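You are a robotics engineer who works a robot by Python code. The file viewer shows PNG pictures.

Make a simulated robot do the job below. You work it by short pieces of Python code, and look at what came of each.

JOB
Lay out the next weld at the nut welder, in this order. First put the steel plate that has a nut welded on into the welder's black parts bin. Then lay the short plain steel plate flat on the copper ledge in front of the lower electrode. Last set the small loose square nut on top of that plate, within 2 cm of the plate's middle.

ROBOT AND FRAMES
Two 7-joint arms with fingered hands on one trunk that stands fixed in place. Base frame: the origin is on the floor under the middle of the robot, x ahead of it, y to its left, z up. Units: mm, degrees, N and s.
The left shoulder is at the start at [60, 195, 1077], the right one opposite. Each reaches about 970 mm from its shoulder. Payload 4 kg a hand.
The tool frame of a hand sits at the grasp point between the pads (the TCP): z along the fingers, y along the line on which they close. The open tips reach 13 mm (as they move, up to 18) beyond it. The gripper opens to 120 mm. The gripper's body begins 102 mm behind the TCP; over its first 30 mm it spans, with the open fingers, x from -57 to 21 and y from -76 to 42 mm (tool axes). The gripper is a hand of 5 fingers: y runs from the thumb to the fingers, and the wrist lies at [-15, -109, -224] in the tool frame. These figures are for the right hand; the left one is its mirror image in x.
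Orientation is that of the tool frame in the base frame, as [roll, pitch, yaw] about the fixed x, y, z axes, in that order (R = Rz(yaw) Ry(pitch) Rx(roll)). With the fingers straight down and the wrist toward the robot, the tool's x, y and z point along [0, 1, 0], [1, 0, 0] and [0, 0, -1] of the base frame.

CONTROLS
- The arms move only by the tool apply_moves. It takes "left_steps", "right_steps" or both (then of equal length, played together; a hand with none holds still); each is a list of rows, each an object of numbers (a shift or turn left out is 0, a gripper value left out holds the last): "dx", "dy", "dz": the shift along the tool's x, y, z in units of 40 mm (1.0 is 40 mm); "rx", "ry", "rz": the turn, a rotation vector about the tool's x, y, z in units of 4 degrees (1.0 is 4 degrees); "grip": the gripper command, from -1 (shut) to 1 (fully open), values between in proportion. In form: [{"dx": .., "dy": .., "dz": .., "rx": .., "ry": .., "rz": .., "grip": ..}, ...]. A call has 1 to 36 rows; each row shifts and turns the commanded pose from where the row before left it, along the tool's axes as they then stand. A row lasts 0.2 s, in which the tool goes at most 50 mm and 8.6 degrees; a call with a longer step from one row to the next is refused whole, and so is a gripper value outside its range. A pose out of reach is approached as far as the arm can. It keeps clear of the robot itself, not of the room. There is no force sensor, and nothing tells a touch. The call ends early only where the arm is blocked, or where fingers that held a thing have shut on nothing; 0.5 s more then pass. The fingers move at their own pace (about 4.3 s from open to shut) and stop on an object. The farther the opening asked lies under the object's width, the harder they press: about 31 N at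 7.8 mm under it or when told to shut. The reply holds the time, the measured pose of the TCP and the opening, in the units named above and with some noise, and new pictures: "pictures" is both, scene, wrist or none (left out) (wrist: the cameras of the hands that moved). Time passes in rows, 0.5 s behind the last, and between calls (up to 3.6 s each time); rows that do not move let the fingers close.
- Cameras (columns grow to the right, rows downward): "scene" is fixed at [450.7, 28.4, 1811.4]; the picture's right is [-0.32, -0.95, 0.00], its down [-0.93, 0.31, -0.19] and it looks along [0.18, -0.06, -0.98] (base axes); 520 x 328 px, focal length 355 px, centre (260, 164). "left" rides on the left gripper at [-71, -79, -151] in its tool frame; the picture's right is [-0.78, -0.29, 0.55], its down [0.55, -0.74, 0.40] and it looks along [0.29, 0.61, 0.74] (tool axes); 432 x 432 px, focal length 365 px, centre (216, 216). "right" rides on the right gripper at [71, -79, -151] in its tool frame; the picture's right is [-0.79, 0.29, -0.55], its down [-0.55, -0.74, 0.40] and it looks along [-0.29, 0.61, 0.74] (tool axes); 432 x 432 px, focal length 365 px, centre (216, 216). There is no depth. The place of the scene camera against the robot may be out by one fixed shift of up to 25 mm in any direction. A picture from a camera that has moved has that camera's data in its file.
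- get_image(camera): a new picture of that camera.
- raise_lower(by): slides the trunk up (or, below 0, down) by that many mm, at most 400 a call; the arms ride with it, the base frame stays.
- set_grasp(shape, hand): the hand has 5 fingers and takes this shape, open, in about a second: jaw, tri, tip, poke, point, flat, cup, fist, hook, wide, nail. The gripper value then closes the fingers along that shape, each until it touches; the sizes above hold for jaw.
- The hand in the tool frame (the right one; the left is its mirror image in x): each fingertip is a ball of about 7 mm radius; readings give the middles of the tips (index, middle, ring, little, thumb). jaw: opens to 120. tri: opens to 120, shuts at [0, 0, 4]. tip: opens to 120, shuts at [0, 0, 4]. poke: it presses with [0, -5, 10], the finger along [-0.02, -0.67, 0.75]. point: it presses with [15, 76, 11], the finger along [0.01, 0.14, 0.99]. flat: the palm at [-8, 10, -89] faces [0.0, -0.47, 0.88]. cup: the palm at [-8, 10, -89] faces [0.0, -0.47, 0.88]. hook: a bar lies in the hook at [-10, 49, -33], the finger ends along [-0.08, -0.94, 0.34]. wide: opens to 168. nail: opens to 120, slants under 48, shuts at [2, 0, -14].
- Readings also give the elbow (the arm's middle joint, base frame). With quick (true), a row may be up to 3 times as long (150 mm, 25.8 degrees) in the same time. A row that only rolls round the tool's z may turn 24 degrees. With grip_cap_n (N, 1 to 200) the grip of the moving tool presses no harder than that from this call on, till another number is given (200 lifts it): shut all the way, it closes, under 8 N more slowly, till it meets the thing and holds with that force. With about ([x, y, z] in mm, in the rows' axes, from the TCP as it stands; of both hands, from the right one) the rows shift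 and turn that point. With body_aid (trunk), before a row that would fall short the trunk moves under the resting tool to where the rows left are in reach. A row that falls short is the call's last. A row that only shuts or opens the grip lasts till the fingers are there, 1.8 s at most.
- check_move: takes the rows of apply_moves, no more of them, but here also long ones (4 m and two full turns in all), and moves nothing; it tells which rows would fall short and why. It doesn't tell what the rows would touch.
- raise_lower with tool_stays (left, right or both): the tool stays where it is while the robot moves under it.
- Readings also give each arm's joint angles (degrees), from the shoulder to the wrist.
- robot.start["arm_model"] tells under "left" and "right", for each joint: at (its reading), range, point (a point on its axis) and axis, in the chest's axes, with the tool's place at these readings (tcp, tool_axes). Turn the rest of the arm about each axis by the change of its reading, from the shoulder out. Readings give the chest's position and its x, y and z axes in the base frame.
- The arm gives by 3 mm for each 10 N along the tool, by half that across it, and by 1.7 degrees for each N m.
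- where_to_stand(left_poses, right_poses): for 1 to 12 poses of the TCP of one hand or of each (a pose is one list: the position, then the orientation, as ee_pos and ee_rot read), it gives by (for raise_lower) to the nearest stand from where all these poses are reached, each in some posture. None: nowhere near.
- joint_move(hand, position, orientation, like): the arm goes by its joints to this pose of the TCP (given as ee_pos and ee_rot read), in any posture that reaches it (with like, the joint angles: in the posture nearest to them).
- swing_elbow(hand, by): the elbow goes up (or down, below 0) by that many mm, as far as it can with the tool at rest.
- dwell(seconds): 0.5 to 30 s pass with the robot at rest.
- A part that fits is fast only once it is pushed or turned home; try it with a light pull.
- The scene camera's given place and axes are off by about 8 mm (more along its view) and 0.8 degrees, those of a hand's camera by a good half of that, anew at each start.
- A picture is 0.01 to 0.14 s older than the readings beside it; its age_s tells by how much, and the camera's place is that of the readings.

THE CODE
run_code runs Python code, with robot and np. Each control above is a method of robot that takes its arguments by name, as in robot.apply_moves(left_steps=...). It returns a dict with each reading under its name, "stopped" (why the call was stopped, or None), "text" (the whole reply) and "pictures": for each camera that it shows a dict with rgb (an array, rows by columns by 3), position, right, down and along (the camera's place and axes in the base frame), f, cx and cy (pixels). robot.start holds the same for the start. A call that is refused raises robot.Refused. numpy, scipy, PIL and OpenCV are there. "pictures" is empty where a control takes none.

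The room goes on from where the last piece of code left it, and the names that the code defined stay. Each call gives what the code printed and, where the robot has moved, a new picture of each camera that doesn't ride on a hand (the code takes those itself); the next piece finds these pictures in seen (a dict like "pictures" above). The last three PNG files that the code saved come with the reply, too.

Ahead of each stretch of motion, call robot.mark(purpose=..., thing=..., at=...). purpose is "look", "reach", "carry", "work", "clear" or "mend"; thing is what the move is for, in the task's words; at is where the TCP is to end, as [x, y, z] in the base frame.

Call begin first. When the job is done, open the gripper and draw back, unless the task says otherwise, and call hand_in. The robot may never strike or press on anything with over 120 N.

Request:
begin()

```text
The code runs in /workdir/runs/start0.
time_s: 0.0
left_ee_pos: [512.5, 236.6, 1223.6]
left_ee_rot: [-180.0, 0.0, 90.1]
left_opening: 119.7
left_shape: jaw
left_fingertips: [[-6.0, 67.1, 5.1], [11.1, 67.2, 5.1], [28.0, 68.1, 0.1], [43.0, 69.0, -17.6], [0.3, -66.8, 2.1]]
left_joint angles: [-8.2, -8.4, 11.4, 107.7, -33.0, 53.5, 26.7]
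left_elbow: [41.5, 309.1, 1410.1]
right_ee_pos: [606.8, -284.6, 1188.7]
right_ee_rot: [-179.9, 0.0, 89.9]
right_opening: 119.8
right_shape: jaw
right_fingertips: [[6.5, 66.0, 5.5], [-10.9, 67.0, 5.0], [-28.0, 69.1, 0.1], [-43.7, 69.4, -17.8], [-0.1, -68.0, 1.5]]
right_joint angles: [-12.1, 5.8, -2.7, 94.5, -29.6, 47.5, 16.6]
right_elbow: [132.2, -302.0, 1406.3]
trunk travel left (down, up): [-499.0, 91.0]
chest position: [2.3, 1.4, 1075.6]
chest axes: [[1.0, -0.0002, -0.0013], [0.0002, 1.0, 0.0001], [0.0013, -0.0001, 1.0]]
at 0 s; pictures: scene
```

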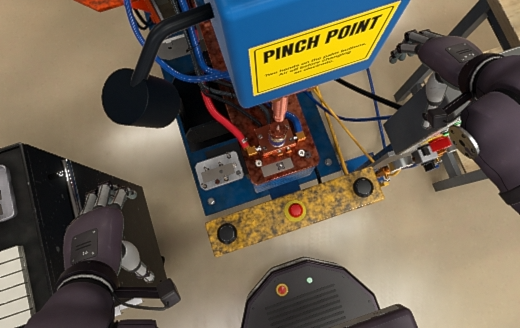

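```python
from PIL import Image
import json
print(robot.start.keys())
print(robot.start['text'])
print(robot.start['arm_model'])
def save(p,name,scale=3,box=None):
    im=Image.fromarray(np.asarray(p['rgb']).astype(np.uint8))
    if box: im=im.crop(box)
    im=im.resize((int(im.width*scale),int(im.height*scale)),Image.LANCZOS)
    im.save(name)
def pic(c):
    r=robot.get_image(camera=c)
    return r['pictures'][c]
S0=pic('scene');L0=pic('left');R0=pic('right')
for p in (S0,L0,R0): print({k:v for k,v in p.items() if k!='rgb'})
save(S0,'s.png',3);save(L0,'l.png',2);save(R0,'r.png',2)
```

```text
dict_keys(['stopped', 'text', 'time_s', 'left_ee_pos', 'left_ee_rot', 'left_opening', 'left_shape', 'left_fingertips', 'left_joint angles', 'left_elbow', 'right_ee_pos', 'right_ee_rot', 'right_opening', 'right_shape', 'right_fingertips', 'right_joint angles', 'right_elbow', 'trunk travel left (down, up)', 'chest position', 'chest axes', 'pictures', 'arm_model'])
time_s: 0.0
left_ee_pos: [512.5, 236.6, 1223.6]
left_ee_rot: [-180.0, 0.0, 90.1]
left_opening: 119.7
left_shape: jaw
left_fingertips: [[-6.0, 67.1, 5.1], [11.1, 67.2, 5.1], [28.0, 68.1, 0.1], [43.0, 69.0, -17.6], [0.3, -66.8, 2.1]]
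left_joint angles: [-8.2, -8.4, 11.4, 107.7, -33.0, 53.5, 26.7]
left_elbow: [41.5, 309.1, 1410.1]
right_ee_pos: [606.8, -284.6, 1188.7]
right_ee_rot: [-179.9, 0.0, 89.9]
right_opening: 119.8
right_shape: jaw
right_fingertips: [[6.5, 66.0, 5.5], [-10.9, 67.0, 5.0], [-28.0, 69.1, 0.1], [-43.7, 69.4, -17.8], [-0.1, -68.0, 1.5]]
right_joint angles: [-12.1, 5.8, -2.7, 94.5, -29.6, 47.5, 16.6]
right_elbow: [132.2, -302.0, 1406.3]
trunk travel left (down, up): [-499.0, 91.0]
chest position: [2.3, 1.4, 1075.6]
chest axes: [[1.0, -0.0002, -0.0013], [0.0002, 1.0, 0.0001], [0.0013, -0.0001, 1.0]]
{'left': {'at': [-8.2, -8.44, 11.39, 107.75, -32.95, 53.45, 26.7], 'range': [[-129.0, 129.0], [-84.0, 118.0], [-147.0, 147.0], [2.0, 147.0], [-164.0, 164.0], [-115.0, 115.0], [-172.0, 172.0]], 'point': [[58.8, 137.7, -155.8], [58.6, 194.7, 0.4], [43.1, 232.6, 97.8], [42.1, 311.2, 334.6], [153.0, 280.2, 365.8], [400.3, 251.3, 373.2], [442.5, 251.3, 317.4]], 'axis': [[-0.0012, 0.343, 0.9394], [0.1431, 0.9297, -0.3393], [0.1465, -0.3589, -0.9218], [0.3336, 0.8952, -0.2955], [-0.9316, 0.361, 0.042], [0.3584, 0.8933, 0.2712], [-0.6033, 0.0, 0.7975]], 'slides': [False, False, False, False, False, False, False], 'tcp': [509.3, 236.3, 149.8], 'tool_axes': [[0.0, 1.0, 0.0001], [1.0, 0.0, 0.0018], [0.0018, 0.0001, -1.0]]}, 'right': {'at': [-12.06, 5.78, -2.75, 94.53, -29.58, 47.53, 16.58], 'range': [[-129.0, 129.0], [-84.0, 118.0], [-147.0, 147.0], [2.0, 147.0], [-164.0, 164.0], [-115.0, 115.0], [-172.0, 172.0]], 'point': [[58.8, -137.6, -155.7], [58.6, -194.6, 0.4], [68.9, -228.5, 99.9], [129.9, -300.8, 330.8], [246.4, -288.5, 353.3], [494.7, -300.1, 337.5], [536.9, -300.1, 281.6]], 'axis': [[0.0012, 0.3428, -0.9394], [-0.2093, 0.9187, 0.335], [0.0973, -0.3213, 0.942], [-0.1625, 0.9286, 0.3336], [0.9712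, 0.2103, -0.1124], [-0.2274, 0.9585, -0.172], [0.6029, -0.0001, -0.7978]], 'slides': [False, False, False, False, False, False, False], 'tcp': [603.6, -285.1, 113.9], 'tool_axes': [[0.0003, 1.0, 0.0001], [1.0, -0.0003, 0.0013], [0.0013, 0.0001, -1.0]]}}
{'position': array([ 450.7,   28.4, 1811.4]), 'right': array([-0.3182, -0.948 ,  0.    ]), 'down': array([-0.9313,  0.3125, -0.1869]), 'along': array([ 0.1772, -0.0595, -0.9824]), 'f': 354.8, 'cx': 260.0, 'cy': 164.0, 'age_s': 0.034}
{'position': array([ 432.7,  166.8, 1374.5]), 'right': array([-0.2909, -0.7848, -0.5472]), 'down': array([-0.7344,  0.5497, -0.3981]), 'along': array([ 0.6133,  0.2861, -0.7363]), 'f': 365.4, 'cx': 216.0, 'cy': 216.0, 'age_s': 0.034}
{'position': array([ 527.6, -216.2, 1339.6]), 'right': array([ 0.291 , -0.7854,  0.5463]), 'down': array([-0.7349, -0.5491, -0.398 ]), 'along': array([ 0.6126, -0.2857, -0.737 ]), 'f': 365.4, 'cx': 216.0, 'cy': 216.0, 'age_s': 0.026}
at 0 s; pictures: s.png, l.png, r.png
```

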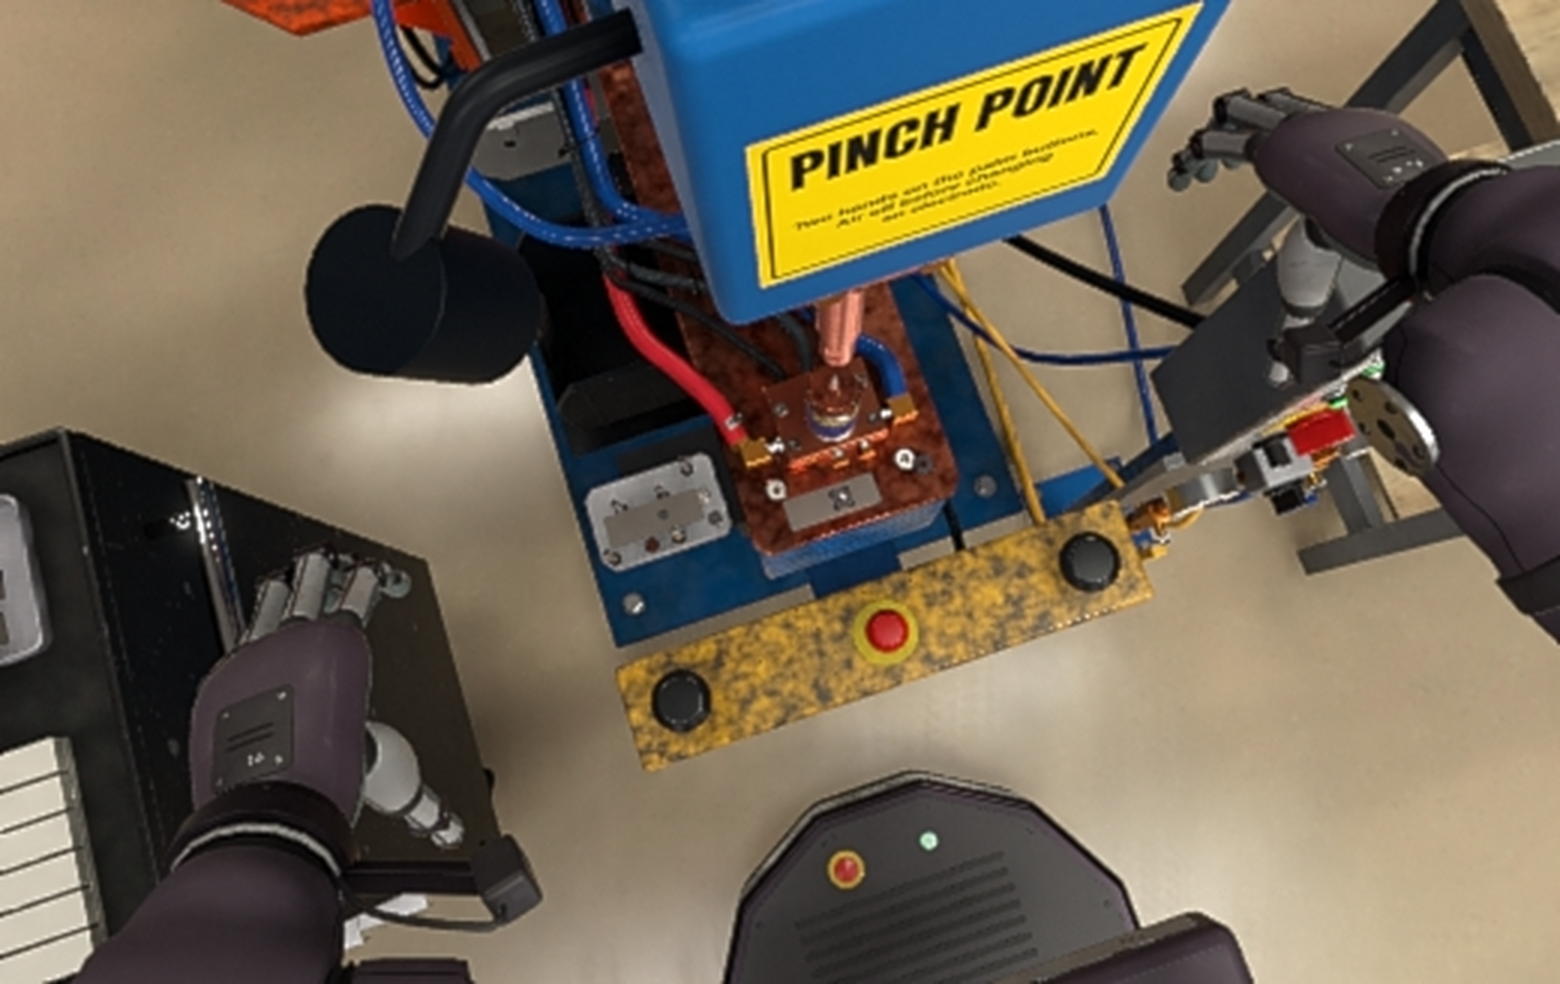

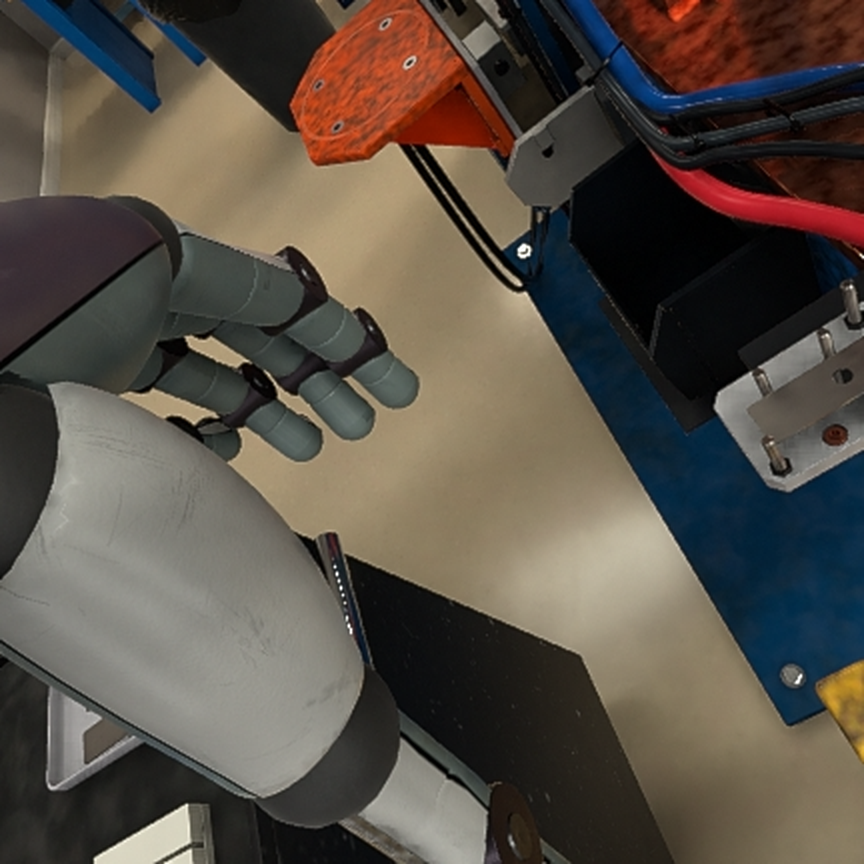

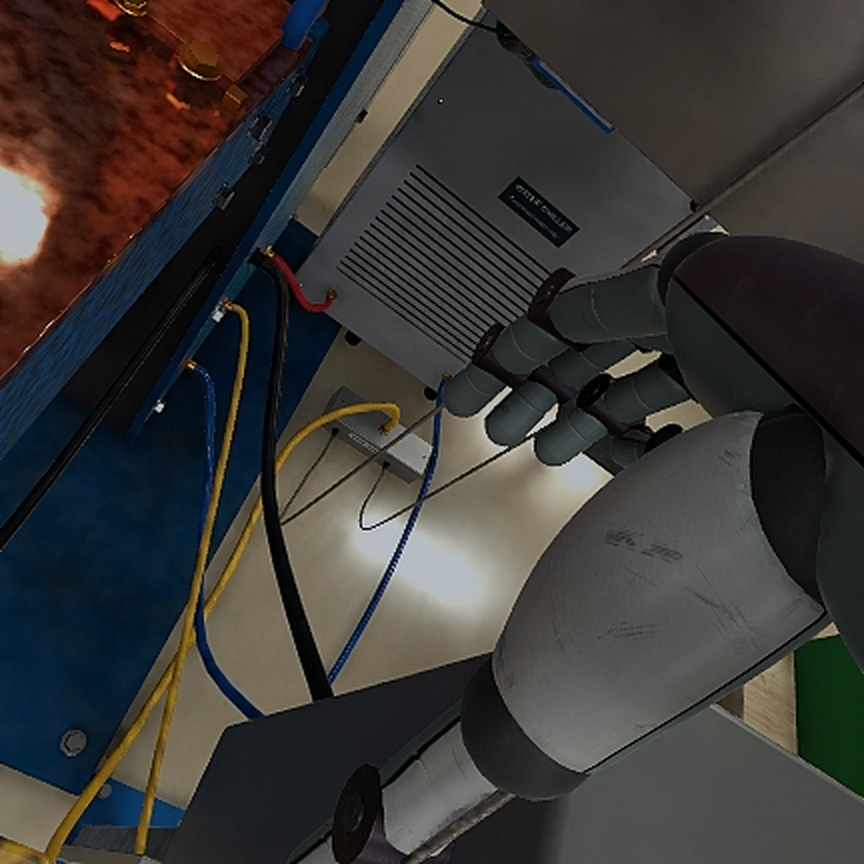

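```python
def avg(c,n=8):
    ps=[pic(c) for _ in range(n)]
    p=dict(ps[-1]); p['rgb']=np.mean([q['rgb'].astype(float) for q in ps],0); 
    for k in ('position','right','down','along'): p[k]=np.mean([q[k] for q in ps],0)
    return p
S0=avg('scene');L0=avg('left')
save(S0,'s.png',9,(170,90,330,210));save(L0,'l.png',6,(272,60,432,260));save(S0,'s2.png',6,(0,130,160,328))
print(robot.get_image(camera='scene')['text'])
```

```text
taken
at 0 s; pictures: s.png, l.png, s2.png
```

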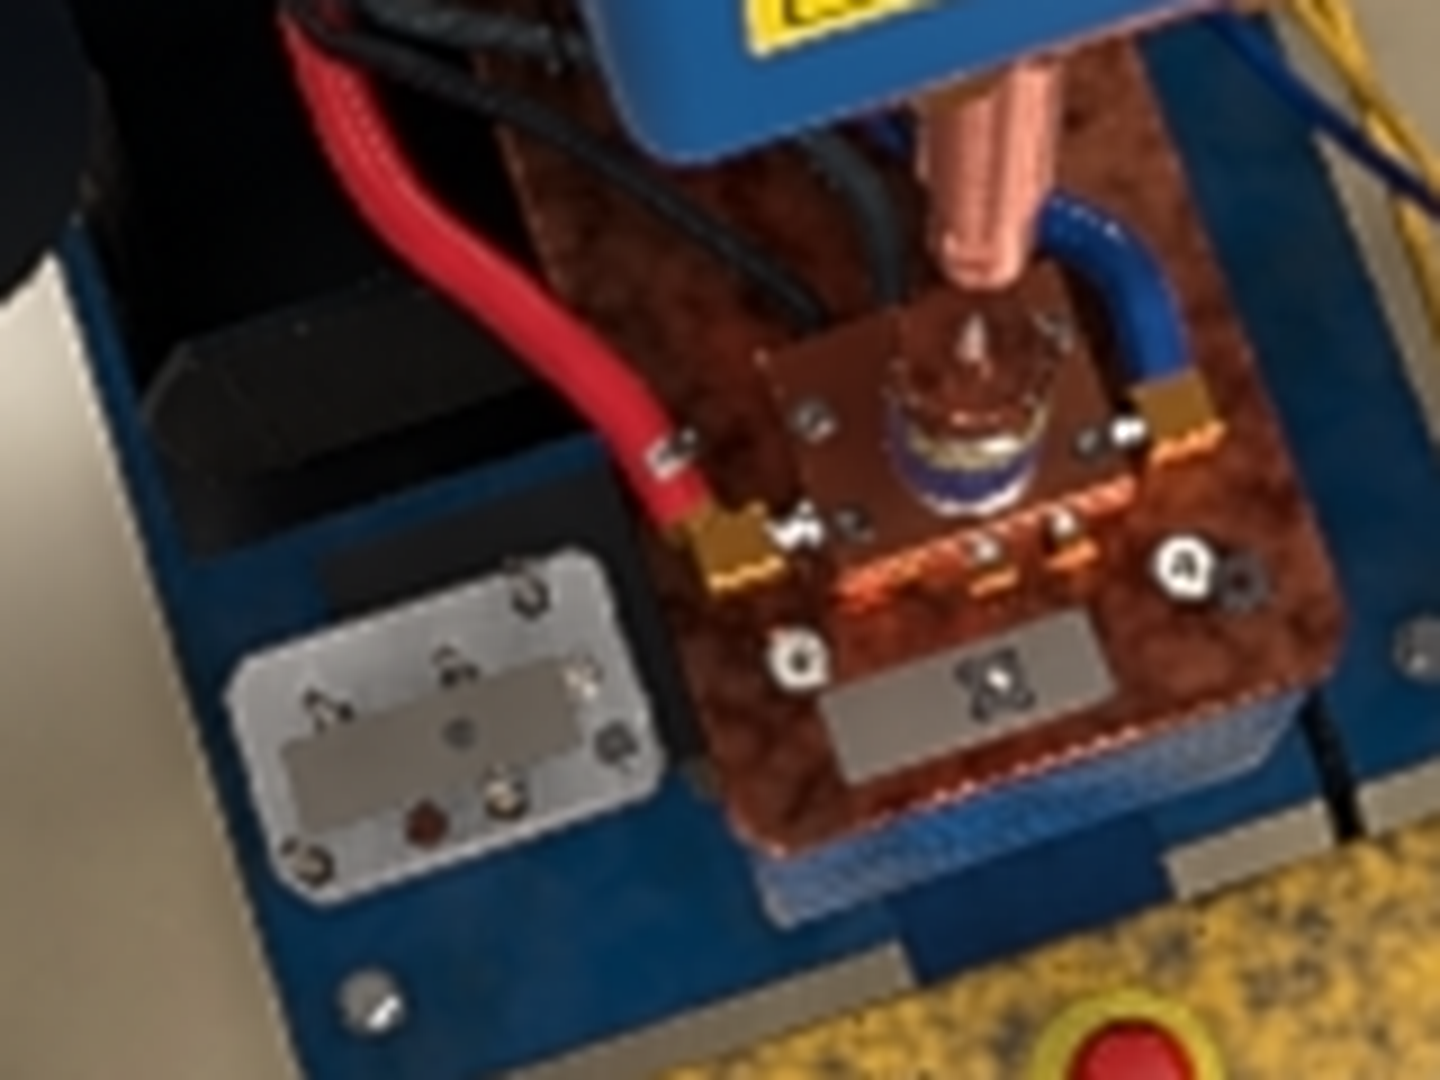

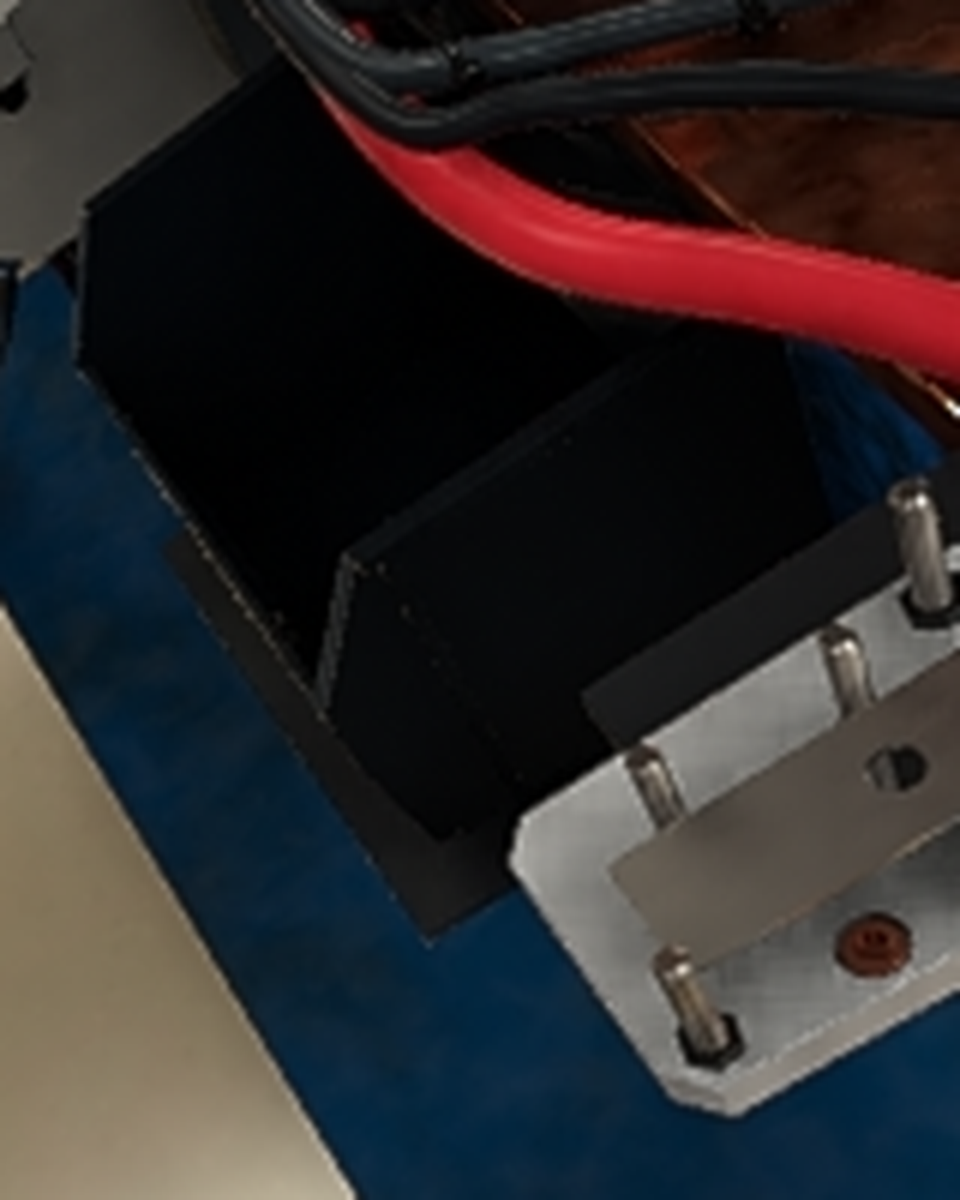

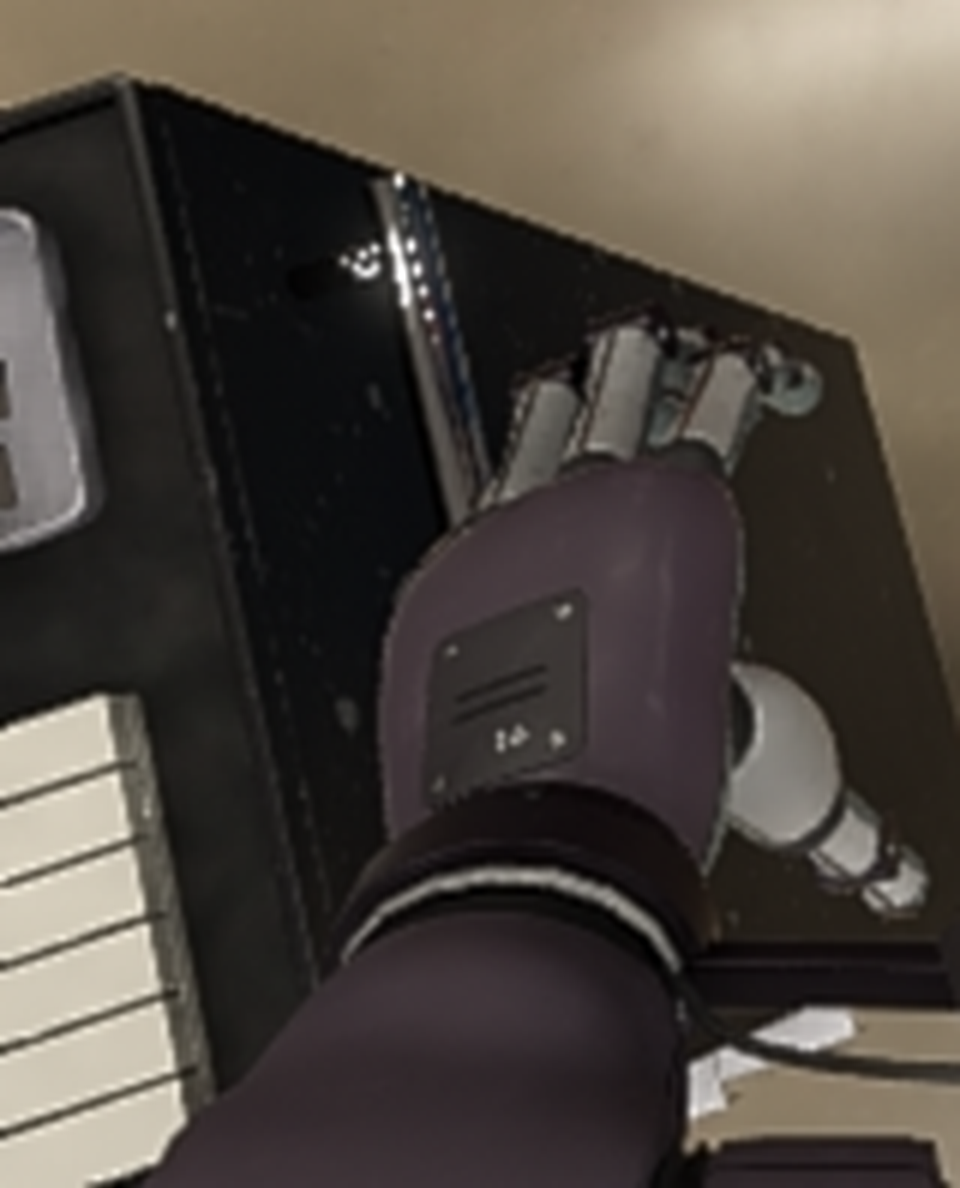

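```python
def ray(p,u,v):
    d=np.array(p['along'])+np.array(p['right'])*(u-p['cx'])/p['f']+np.array(p['down'])*(v-p['cy'])/p['f']
    return np.array(p['position'],float),d/np.linalg.norm(d)
def onz(p,u,v,z):
    o,d=ray(p,u,v); return o+d*(z-o[2])/d[2]
def tri(*obs):
    A=np.zeros((3,3));b=np.zeros(3);rs=[]
    for p,u,v in obs:
        o,d=ray(p,u,v);M=np.eye(3)-np.outer(d,d);A+=M;b+=M@o;rs.append((o,M))
    x=np.linalg.solve(A,b)
    return x.round(1),[round(float(np.linalg.norm(M@(x-o))),1) for o,M in rs]
def proj(p,X):
    d=np.array(X,float)-p['position'];z=d@p['along']
    return np.array([p['cx']+p['f']*(d@p['right'])/z,p['cy']+p['f']*(d@p['down'])/z])
s=lambda a,b:(S0,170+a/9,90+b/9)
l=lambda a,b:(L0,272+a/6,60+b/6)
print('hole',tri(s(460,732),l(897,768)))
print('cu',tri(s(427,823),l(873,944)))
print('corner',tri(s(278,746),l(610,868)))
print('nutFL',tri(s(311,864),l(711,1042)))
print('bin top near corner',tri(s(185,345),l(350,555)))
print('bin lip near corner',tri(s(140,415),l(322,712)))
print('shelf corner',tri(s(195,565),l(430,942)))
print('floor bolt',tri(s(372,1003),(L0,396,338)))
print('tray?',tri((S0,18,217),(L0,25,394)))
def gam(p,g=0.45):
    q=dict(p);q['rgb']=255*(np.asarray(p['rgb'])/255.)**g;return q
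save(gam(S0),'s.png',7,(130,40,300,200));save(gam(L0),'l.png',5,(232,20,432,260));save(gam(L0,0.8),'l2.png',8,(0,312,120,432))
```

```text
hole (array([621.4,  80.8, 979.3]), [12.3, 12.3])
cu (array([605.5,  98.7, 954.9]), [13.0, 13.0])
corner (array([629.5, 128.1, 990.4]), [12.9, 12.9])
nutFL (array([602.2, 131.3, 963.5]), [12.8, 12.8])
bin top near corner (array([754.4, 126.2, 950.2]), [14.2, 14.2])
bin lip near corner (array([753. , 150. , 906.5]), [14.9, 14.9])
shelf corner (array([729.4, 159.2, 820.2]), [16.9, 16.9])
floor bolt (array([669.8, 231.3, 113.6]), [29.5, 29.5])
tray? (array([ 579.4,  432.7, 1187.8]), [31.6, 31.6])
at 0 s; pictures: s.png, l.png, l2.png
```

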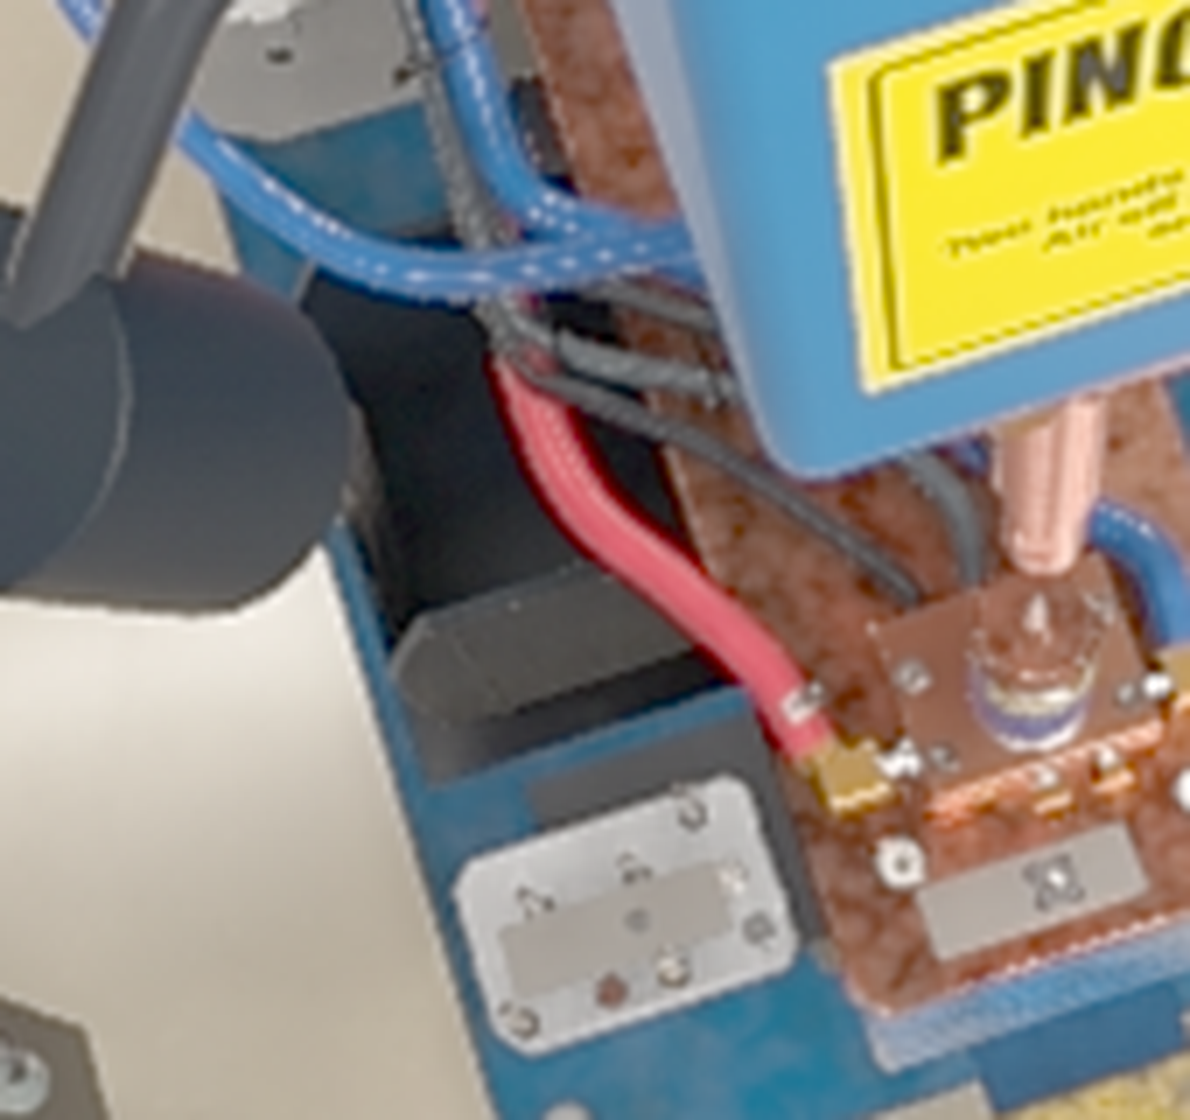

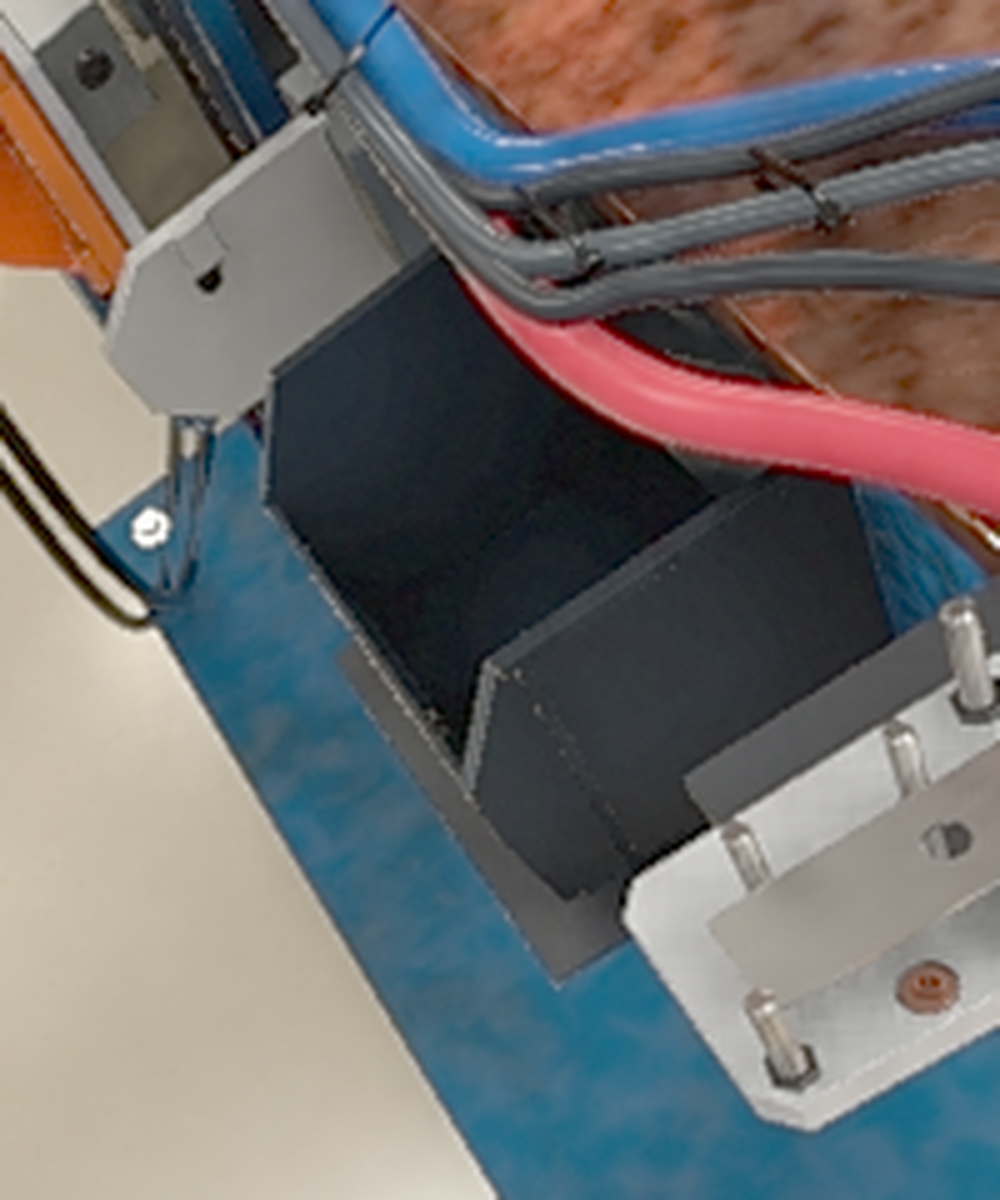

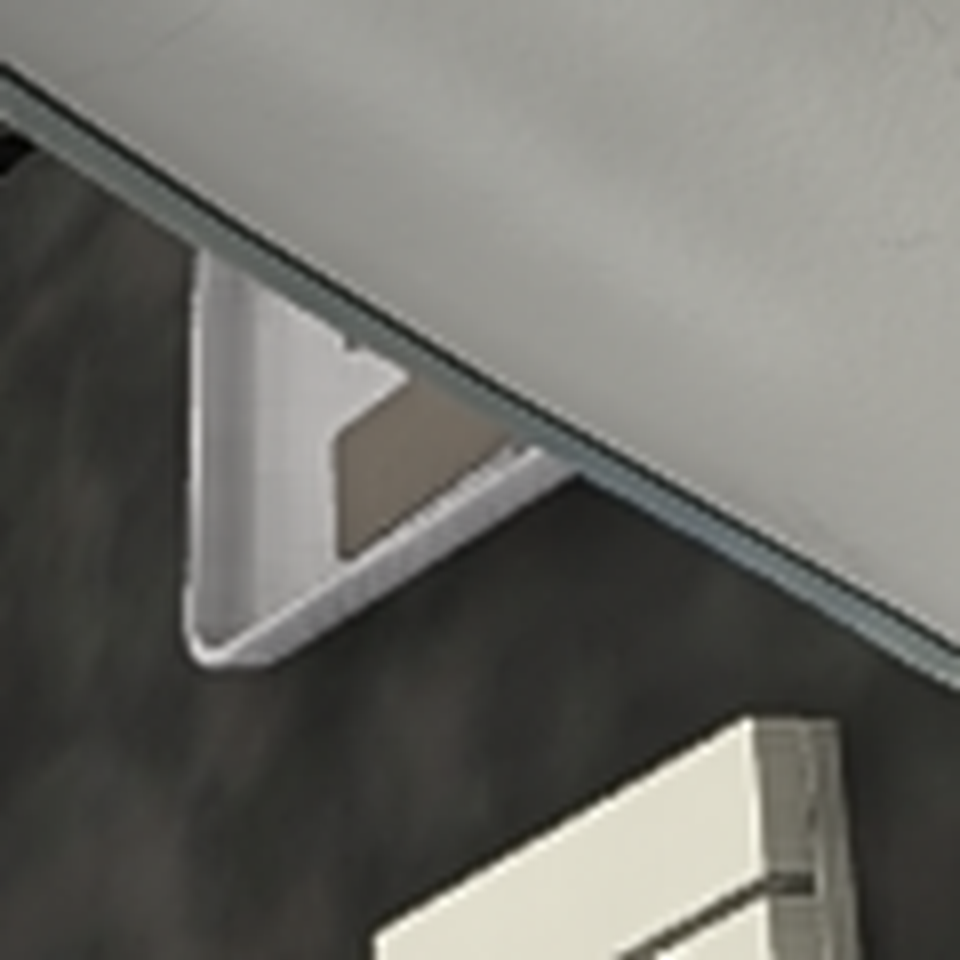

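```python
from scipy.spatial.transform import Rotation as Rot
from PIL import ImageDraw
st=robot.start
def Rm(rpy): return Rot.from_euler('xyz',rpy,degrees=True).as_matrix()
def tips(r,h): return np.array(r[h+'_ee_pos'])+np.array(r[h+'_fingertips'])@Rm(r[h+'_ee_rot']).T
def show(p,name,scale,box,pts=(),g=1.0,grid=0):
    a=255*(np.asarray(p['rgb'])/255.)**g
    im=Image.fromarray(a.astype(np.uint8)).crop(box)
    im=im.resize((int(im.width*scale),int(im.height*scale)),Image.BICUBIC)
    d=ImageDraw.Draw(im)
    for X in pts:
        u,v=proj(p,X) if len(X)==3 else X
        x,y=(u-box[0])*scale,(v-box[1])*scale
        d.line([x-6,y,x+6,y],fill=(0,255,0));d.line([x,y-6,x,y+6],fill=(0,255,0))
    im.save(name)
for h in('left','right'):
    for X in tips(st,h): print(h,X.round(1),proj(S0,X).round(1))
show(S0,'s.png',8,(70,165,190,300),tips(st,'left'),0.7)
show(S0,'s2.png',8,(370,15,490,150),tips(st,'right'),0.7)
show(L0,'l.png',5,(80,100,280,280),tips(st,'left'),0.7)
```

```text
left [ 579.6  230.7 1218.5] [120.8 196.3]
left [ 579.7  247.8 1218.5] [110.8 199.5]
left [ 580.6  264.7 1223.5] [ 99.5 202. ]
left [ 581.4  279.7 1241.2] [ 85.3 203.6]
left [ 445.7  236.8 1221.5] [137.2 276.8]
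right [ 672.8 -278.2 1183.1] [375.7  66.6]
right [ 673.8 -295.6 1183.6] [384.   63.3]
right [ 675.9 -312.7 1188.5] [392.9  58.5]
right [ 676.2 -328.4 1206.4] [404.3  51.2]
right [ 538.8 -284.6 1187.3] [407.3 129.4]
at 0 s; pictures: s.png, s2.png, l.png
```

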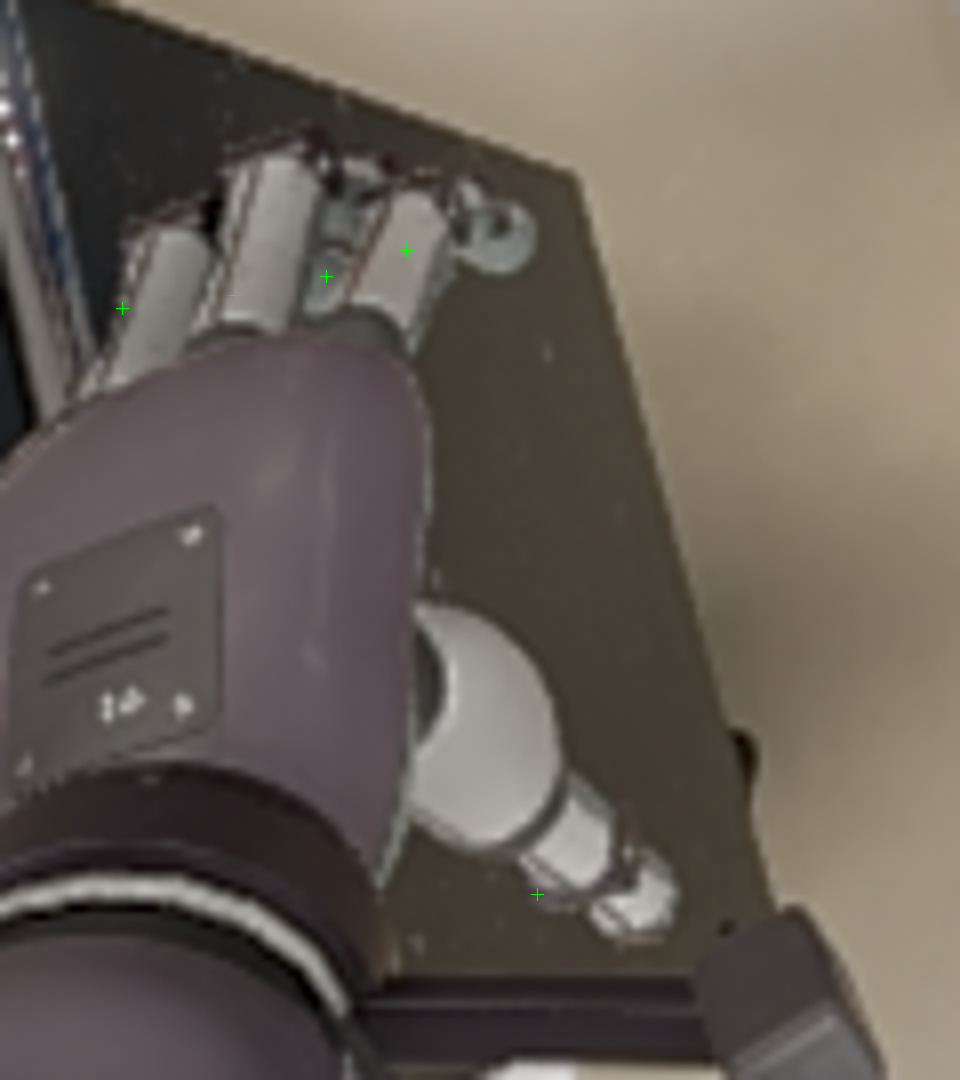

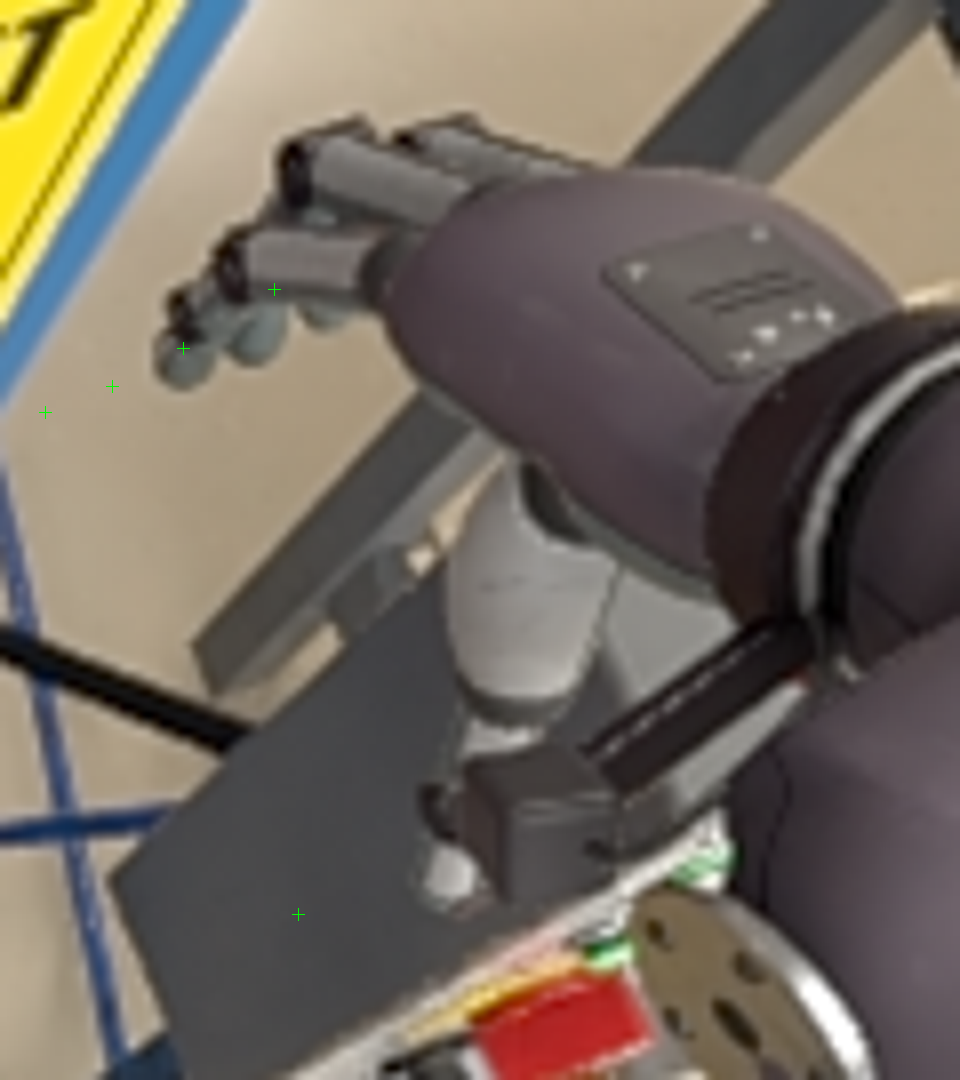

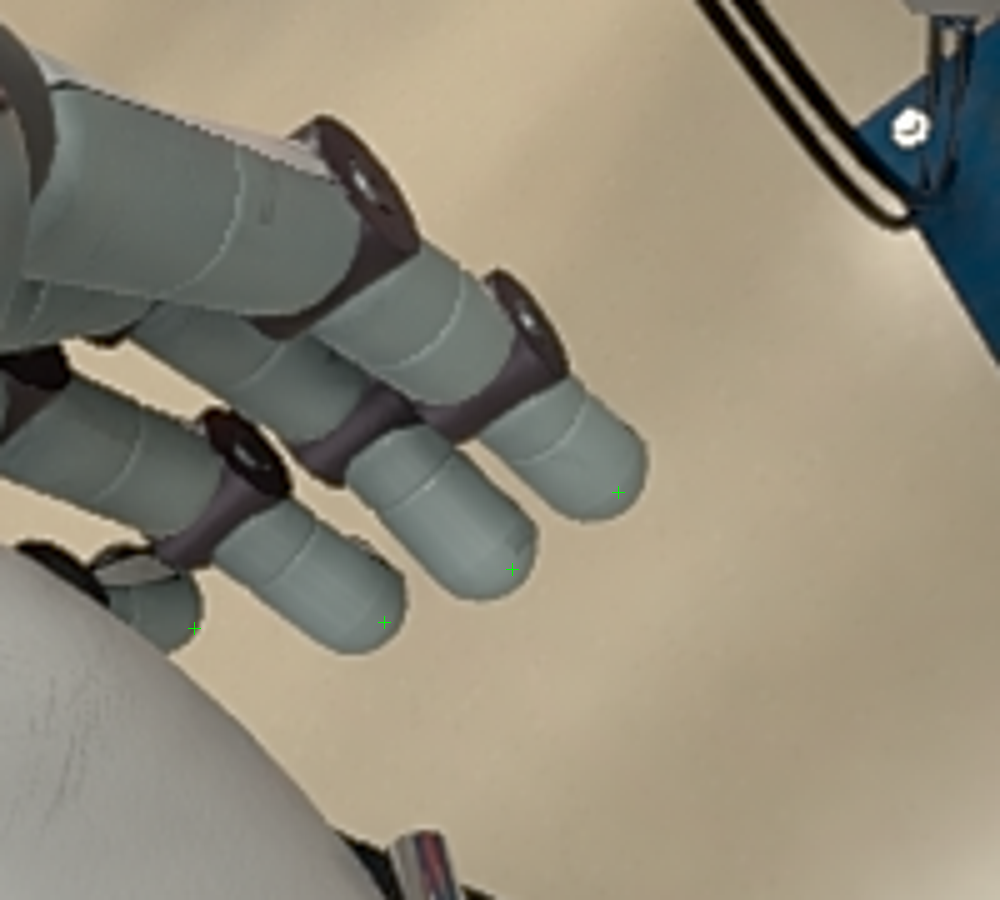

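```python
from scipy.optimize import least_squares
P={'S0':('scene',S0),'L0':('left',L0),'R0':('right',R0)}
corr={c:np.zeros(6) for c in('scene','left','right')}
def cor(c,p,k=None):
    k=corr[c] if k is None else k
    M=np.array([p['right'],p['down'],p['along']]).T
    U,_,Vt=np.linalg.svd(M);M=U@Vt
    M2=M@Rot.from_rotvec(np.radians(k[3:])).as_matrix()
    q=dict(p);q['position']=np.array(p['position'])+M@k[:3];q['right'],q['down'],q['along']=M2.T
    return q
def C(n): return cor(*P[n])
known=[] # (pic,X,u,v,sig)
tl,tr=tips(st,'left'),tips(st,'right')
known+=[('S0',tl[0],132.1,195,1),('S0',tl[4],150,276,1.5),('S0',tr[0],393.1,60,1),('S0',tr[1],401.5,57.1,1),('S0',tr[2],410.6,52.8,1),('S0',tr[4],425.6,125,1.5)]
known+=[('L0',tl[0],80+592/5,100+465/5,1.5),('L0',tl[1],80+482/5,100+543/5,1.5),('L0',tl[2],80+350/5,100+598/5,1.5)]
s=lambda a,b:('S0',170+a/9,90+b/9)
l=lambda a,b:('L0',272+a/6,60+b/6)
M_={'hole':[s(460,732),l(897,768)],'cu':[s(427,823),l(873,944)],'pFL':[s(278,746),l(610,868)],'nutNL':[s(311,864),l(711,1042)],
'binTopN':[s(185,345),l(350,555)],'binLipN':[s(140,415),l(322,712)],'shelf':[s(195,565),l(430,942)],'floorbolt':[s(372,1003),('L0',396,338)],
'basecorner':[('S0',619/3,647/3),('L0',787/2,727/2)],'yellowFL':[('S0',616/3,668/3),('L0',816/2,684/2)]}
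PT={}
def BA(verbose=True):
    names=list(M_);cams=list(corr)
    x0=np.concatenate([corr[c] for c in cams]+[tri(*[(C(o[0]),o[1],o[2]) for o in M_[n]])[0] for n in names])
    sig={'scene':np.array([15,15,18,.6,.6,.6]),'left':np.array([3,3,3,.35,.35,.35]),'right':np.array([3,3,3,.35,.35,.35])}
    def res(x):
        k={c:x[6*i:6*i+6] for i,c in enumerate(cams)};X=x[18:].reshape(-1,3)
        Q={n:cor(c,p,k[c]) for n,(c,p) in P.items()}
        r=[k[c]/sig[c] for c in cams]
        for n,Xk,u,v,sg in known: r.append((proj(Q[n],Xk)-[u,v])/sg)
        for i,n in enumerate(names):
            for o in M_[n]: r.append((proj(Q[o[0]],X[i])-o[1:3])/(0.5 if P[o[0]][0]=='scene' else 0.8))
        return np.concatenate(r)
    so=least_squares(res,x0,loss='soft_l1',f_scale=2)
    for i,c in enumerate(cams): corr[c]=so.x[6*i:6*i+6]
    cov=np.linalg.pinv(so.jac.T@so.jac);sd=np.sqrt(np.diag(cov))
    for i,n in enumerate(names):
        PT[n]=so.x[18+3*i:21+3*i]
        if verbose: print(n,PT[n].round(1),'sd',sd[18+3*i:21+3*i].round(1),[float(np.linalg.norm(proj(C(o[0]),PT[n])-o[1:3]).round(1)) for o in M_[n]])
    print({c:corr[c].round(2).tolist() for c in cams})
    print('known',[(n,(proj(C(n),Xk)-[u,v]).round(1).tolist()) for n,Xk,u,v,sg in known])
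BA()
for z in(960,980,1000):
    print(z)
    for n,(a,b) in dict(wFL=(817,695),wFR=(1083,605),wNR=(1118,695),wNL=(850,787),wn=(993,683),nut=(1238,580),boltR=(1183,567),boltL=(799,659),ledgeNL=(780,860),ledgeNR=(1320,680),blockL=(845,605),blockR=(1137,505)).items():
        print('  ',n,onz(C('S0'),*s(a,b)[1:],z).round(1))
```

```text
hole [ 613.    96.2 1005.7] sd [2.8 1.5 6.8] [0.2, 0.2]
cu [597.7 113.2 984.9] sd [2.9 1.5 8. ] [0.0, 0.0]
pFL [ 624.2  140.7 1006.2] sd [3.1 1.5 7. ] [0.1, 0.2]
nutNL [596.  143.6 987.6] sd [3.1 1.6 8.3] [0.3, 0.3]
binTopN [750.8 140.  955.3] sd [4.5 1.9 7.5] [0.0, 0.1]
binLipN [751.4 164.  908.8] sd [5.2 2.2 9.3] [0.1, 0.1]
shelf [728.2 173.9 824.2] sd [ 6.3  2.7 13.9] [0.2, 0.2]
floorbolt [677.7 255.8  86. ] sd [ 21.7  13.2 124.2] [0.1, 0.2]
basecorner [626.6 308.   24.9] sd [ 21.9  21.5 164.8] [0.2, 0.3]
yellowFL [531.3 196.4 801.3] sd [ 4.5  3.8 27.8] [0.0, 0.0]
{'scene': [-7.22, 5.64, 16.07, 0.11, -1.5, 0.14], 'left': [1.73, 1.69, 4.89, -0.34, 0.32, -0.21], 'right': [0.0, 0.0, 0.0, 0.0, 0.0, 0.0]}
known [('S0', [-0.1, -0.6]), ('S0', [-1.2, 0.5]), ('S0', [-0.6, 0.6]), ('S0', [-0.2, 0.0]), ('S0', [-0.1, -0.8]), ('S0', [0.5, 0.1]), ('L0', [0.1, 0.1]), ('L0', [0.4, 0.2]), ('L0', [0.6, -0.0])]
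960
   wFL [601.7   6.8 960. ]
   wFR [602.1 -68.1 960. ]
   wNR [576.1 -68.8 960. ]
   wNL [575.5   6.4 960. ]
   wn [589.8 -38.5 960. ]
   nut [ 595.3 -109.4  960. ]
   boltR [603.4 -96.8 960. ]
   boltL [612.5   8.3 960. ]
   ledgeNL [563.  30. 960.]
   ledgeNR [ 562.8 -120.7  960. ]
   blockL [622.5  -8.  960. ]
   blockR [623.3 -90.9 960. ]
980
   wFL [598.1   7.5 980. ]
   wFR [598.5 -65.6 980. ]
   wNR [573.1 -66.3 980. ]
   wNL [572.5   7.1 980. ]
   wn [586.5 -36.7 980. ]
   nut [ 591.8 -105.9  980. ]
   boltR [599.7 -93.6 980. ]
   boltL [608.6   8.9 980. ]
   ledgeNL [560.3  30.1 980. ]
   ledgeNR [ 560.2 -117.   980. ]
   blockL [618.4  -6.9 980. ]
   blockR [619.2 -87.8 980. ]
1000
   wFL [ 594.5    8.2 1000. ]
   wFR [ 594.9  -63.1 1000. ]
   wNR [ 570.1  -63.8 1000. ]
   wNL [ 569.5    7.8 1000. ]
   wn [ 583.1  -34.9 1000. ]
   nut [ 588.4 -102.4 1000. ]
   boltR [ 596.   -90.4 1000. ]
   boltL [ 604.7    9.6 1000. ]
   ledgeNL [ 557.6   30.3 1000. ]
   ledgeNR [ 557.5 -113.2 1000. ]
   blockL [ 614.3   -5.9 1000. ]
   blockR [ 615.1  -84.8 1000. ]
at 0 s; pictures: none, as the robot has not moved
```

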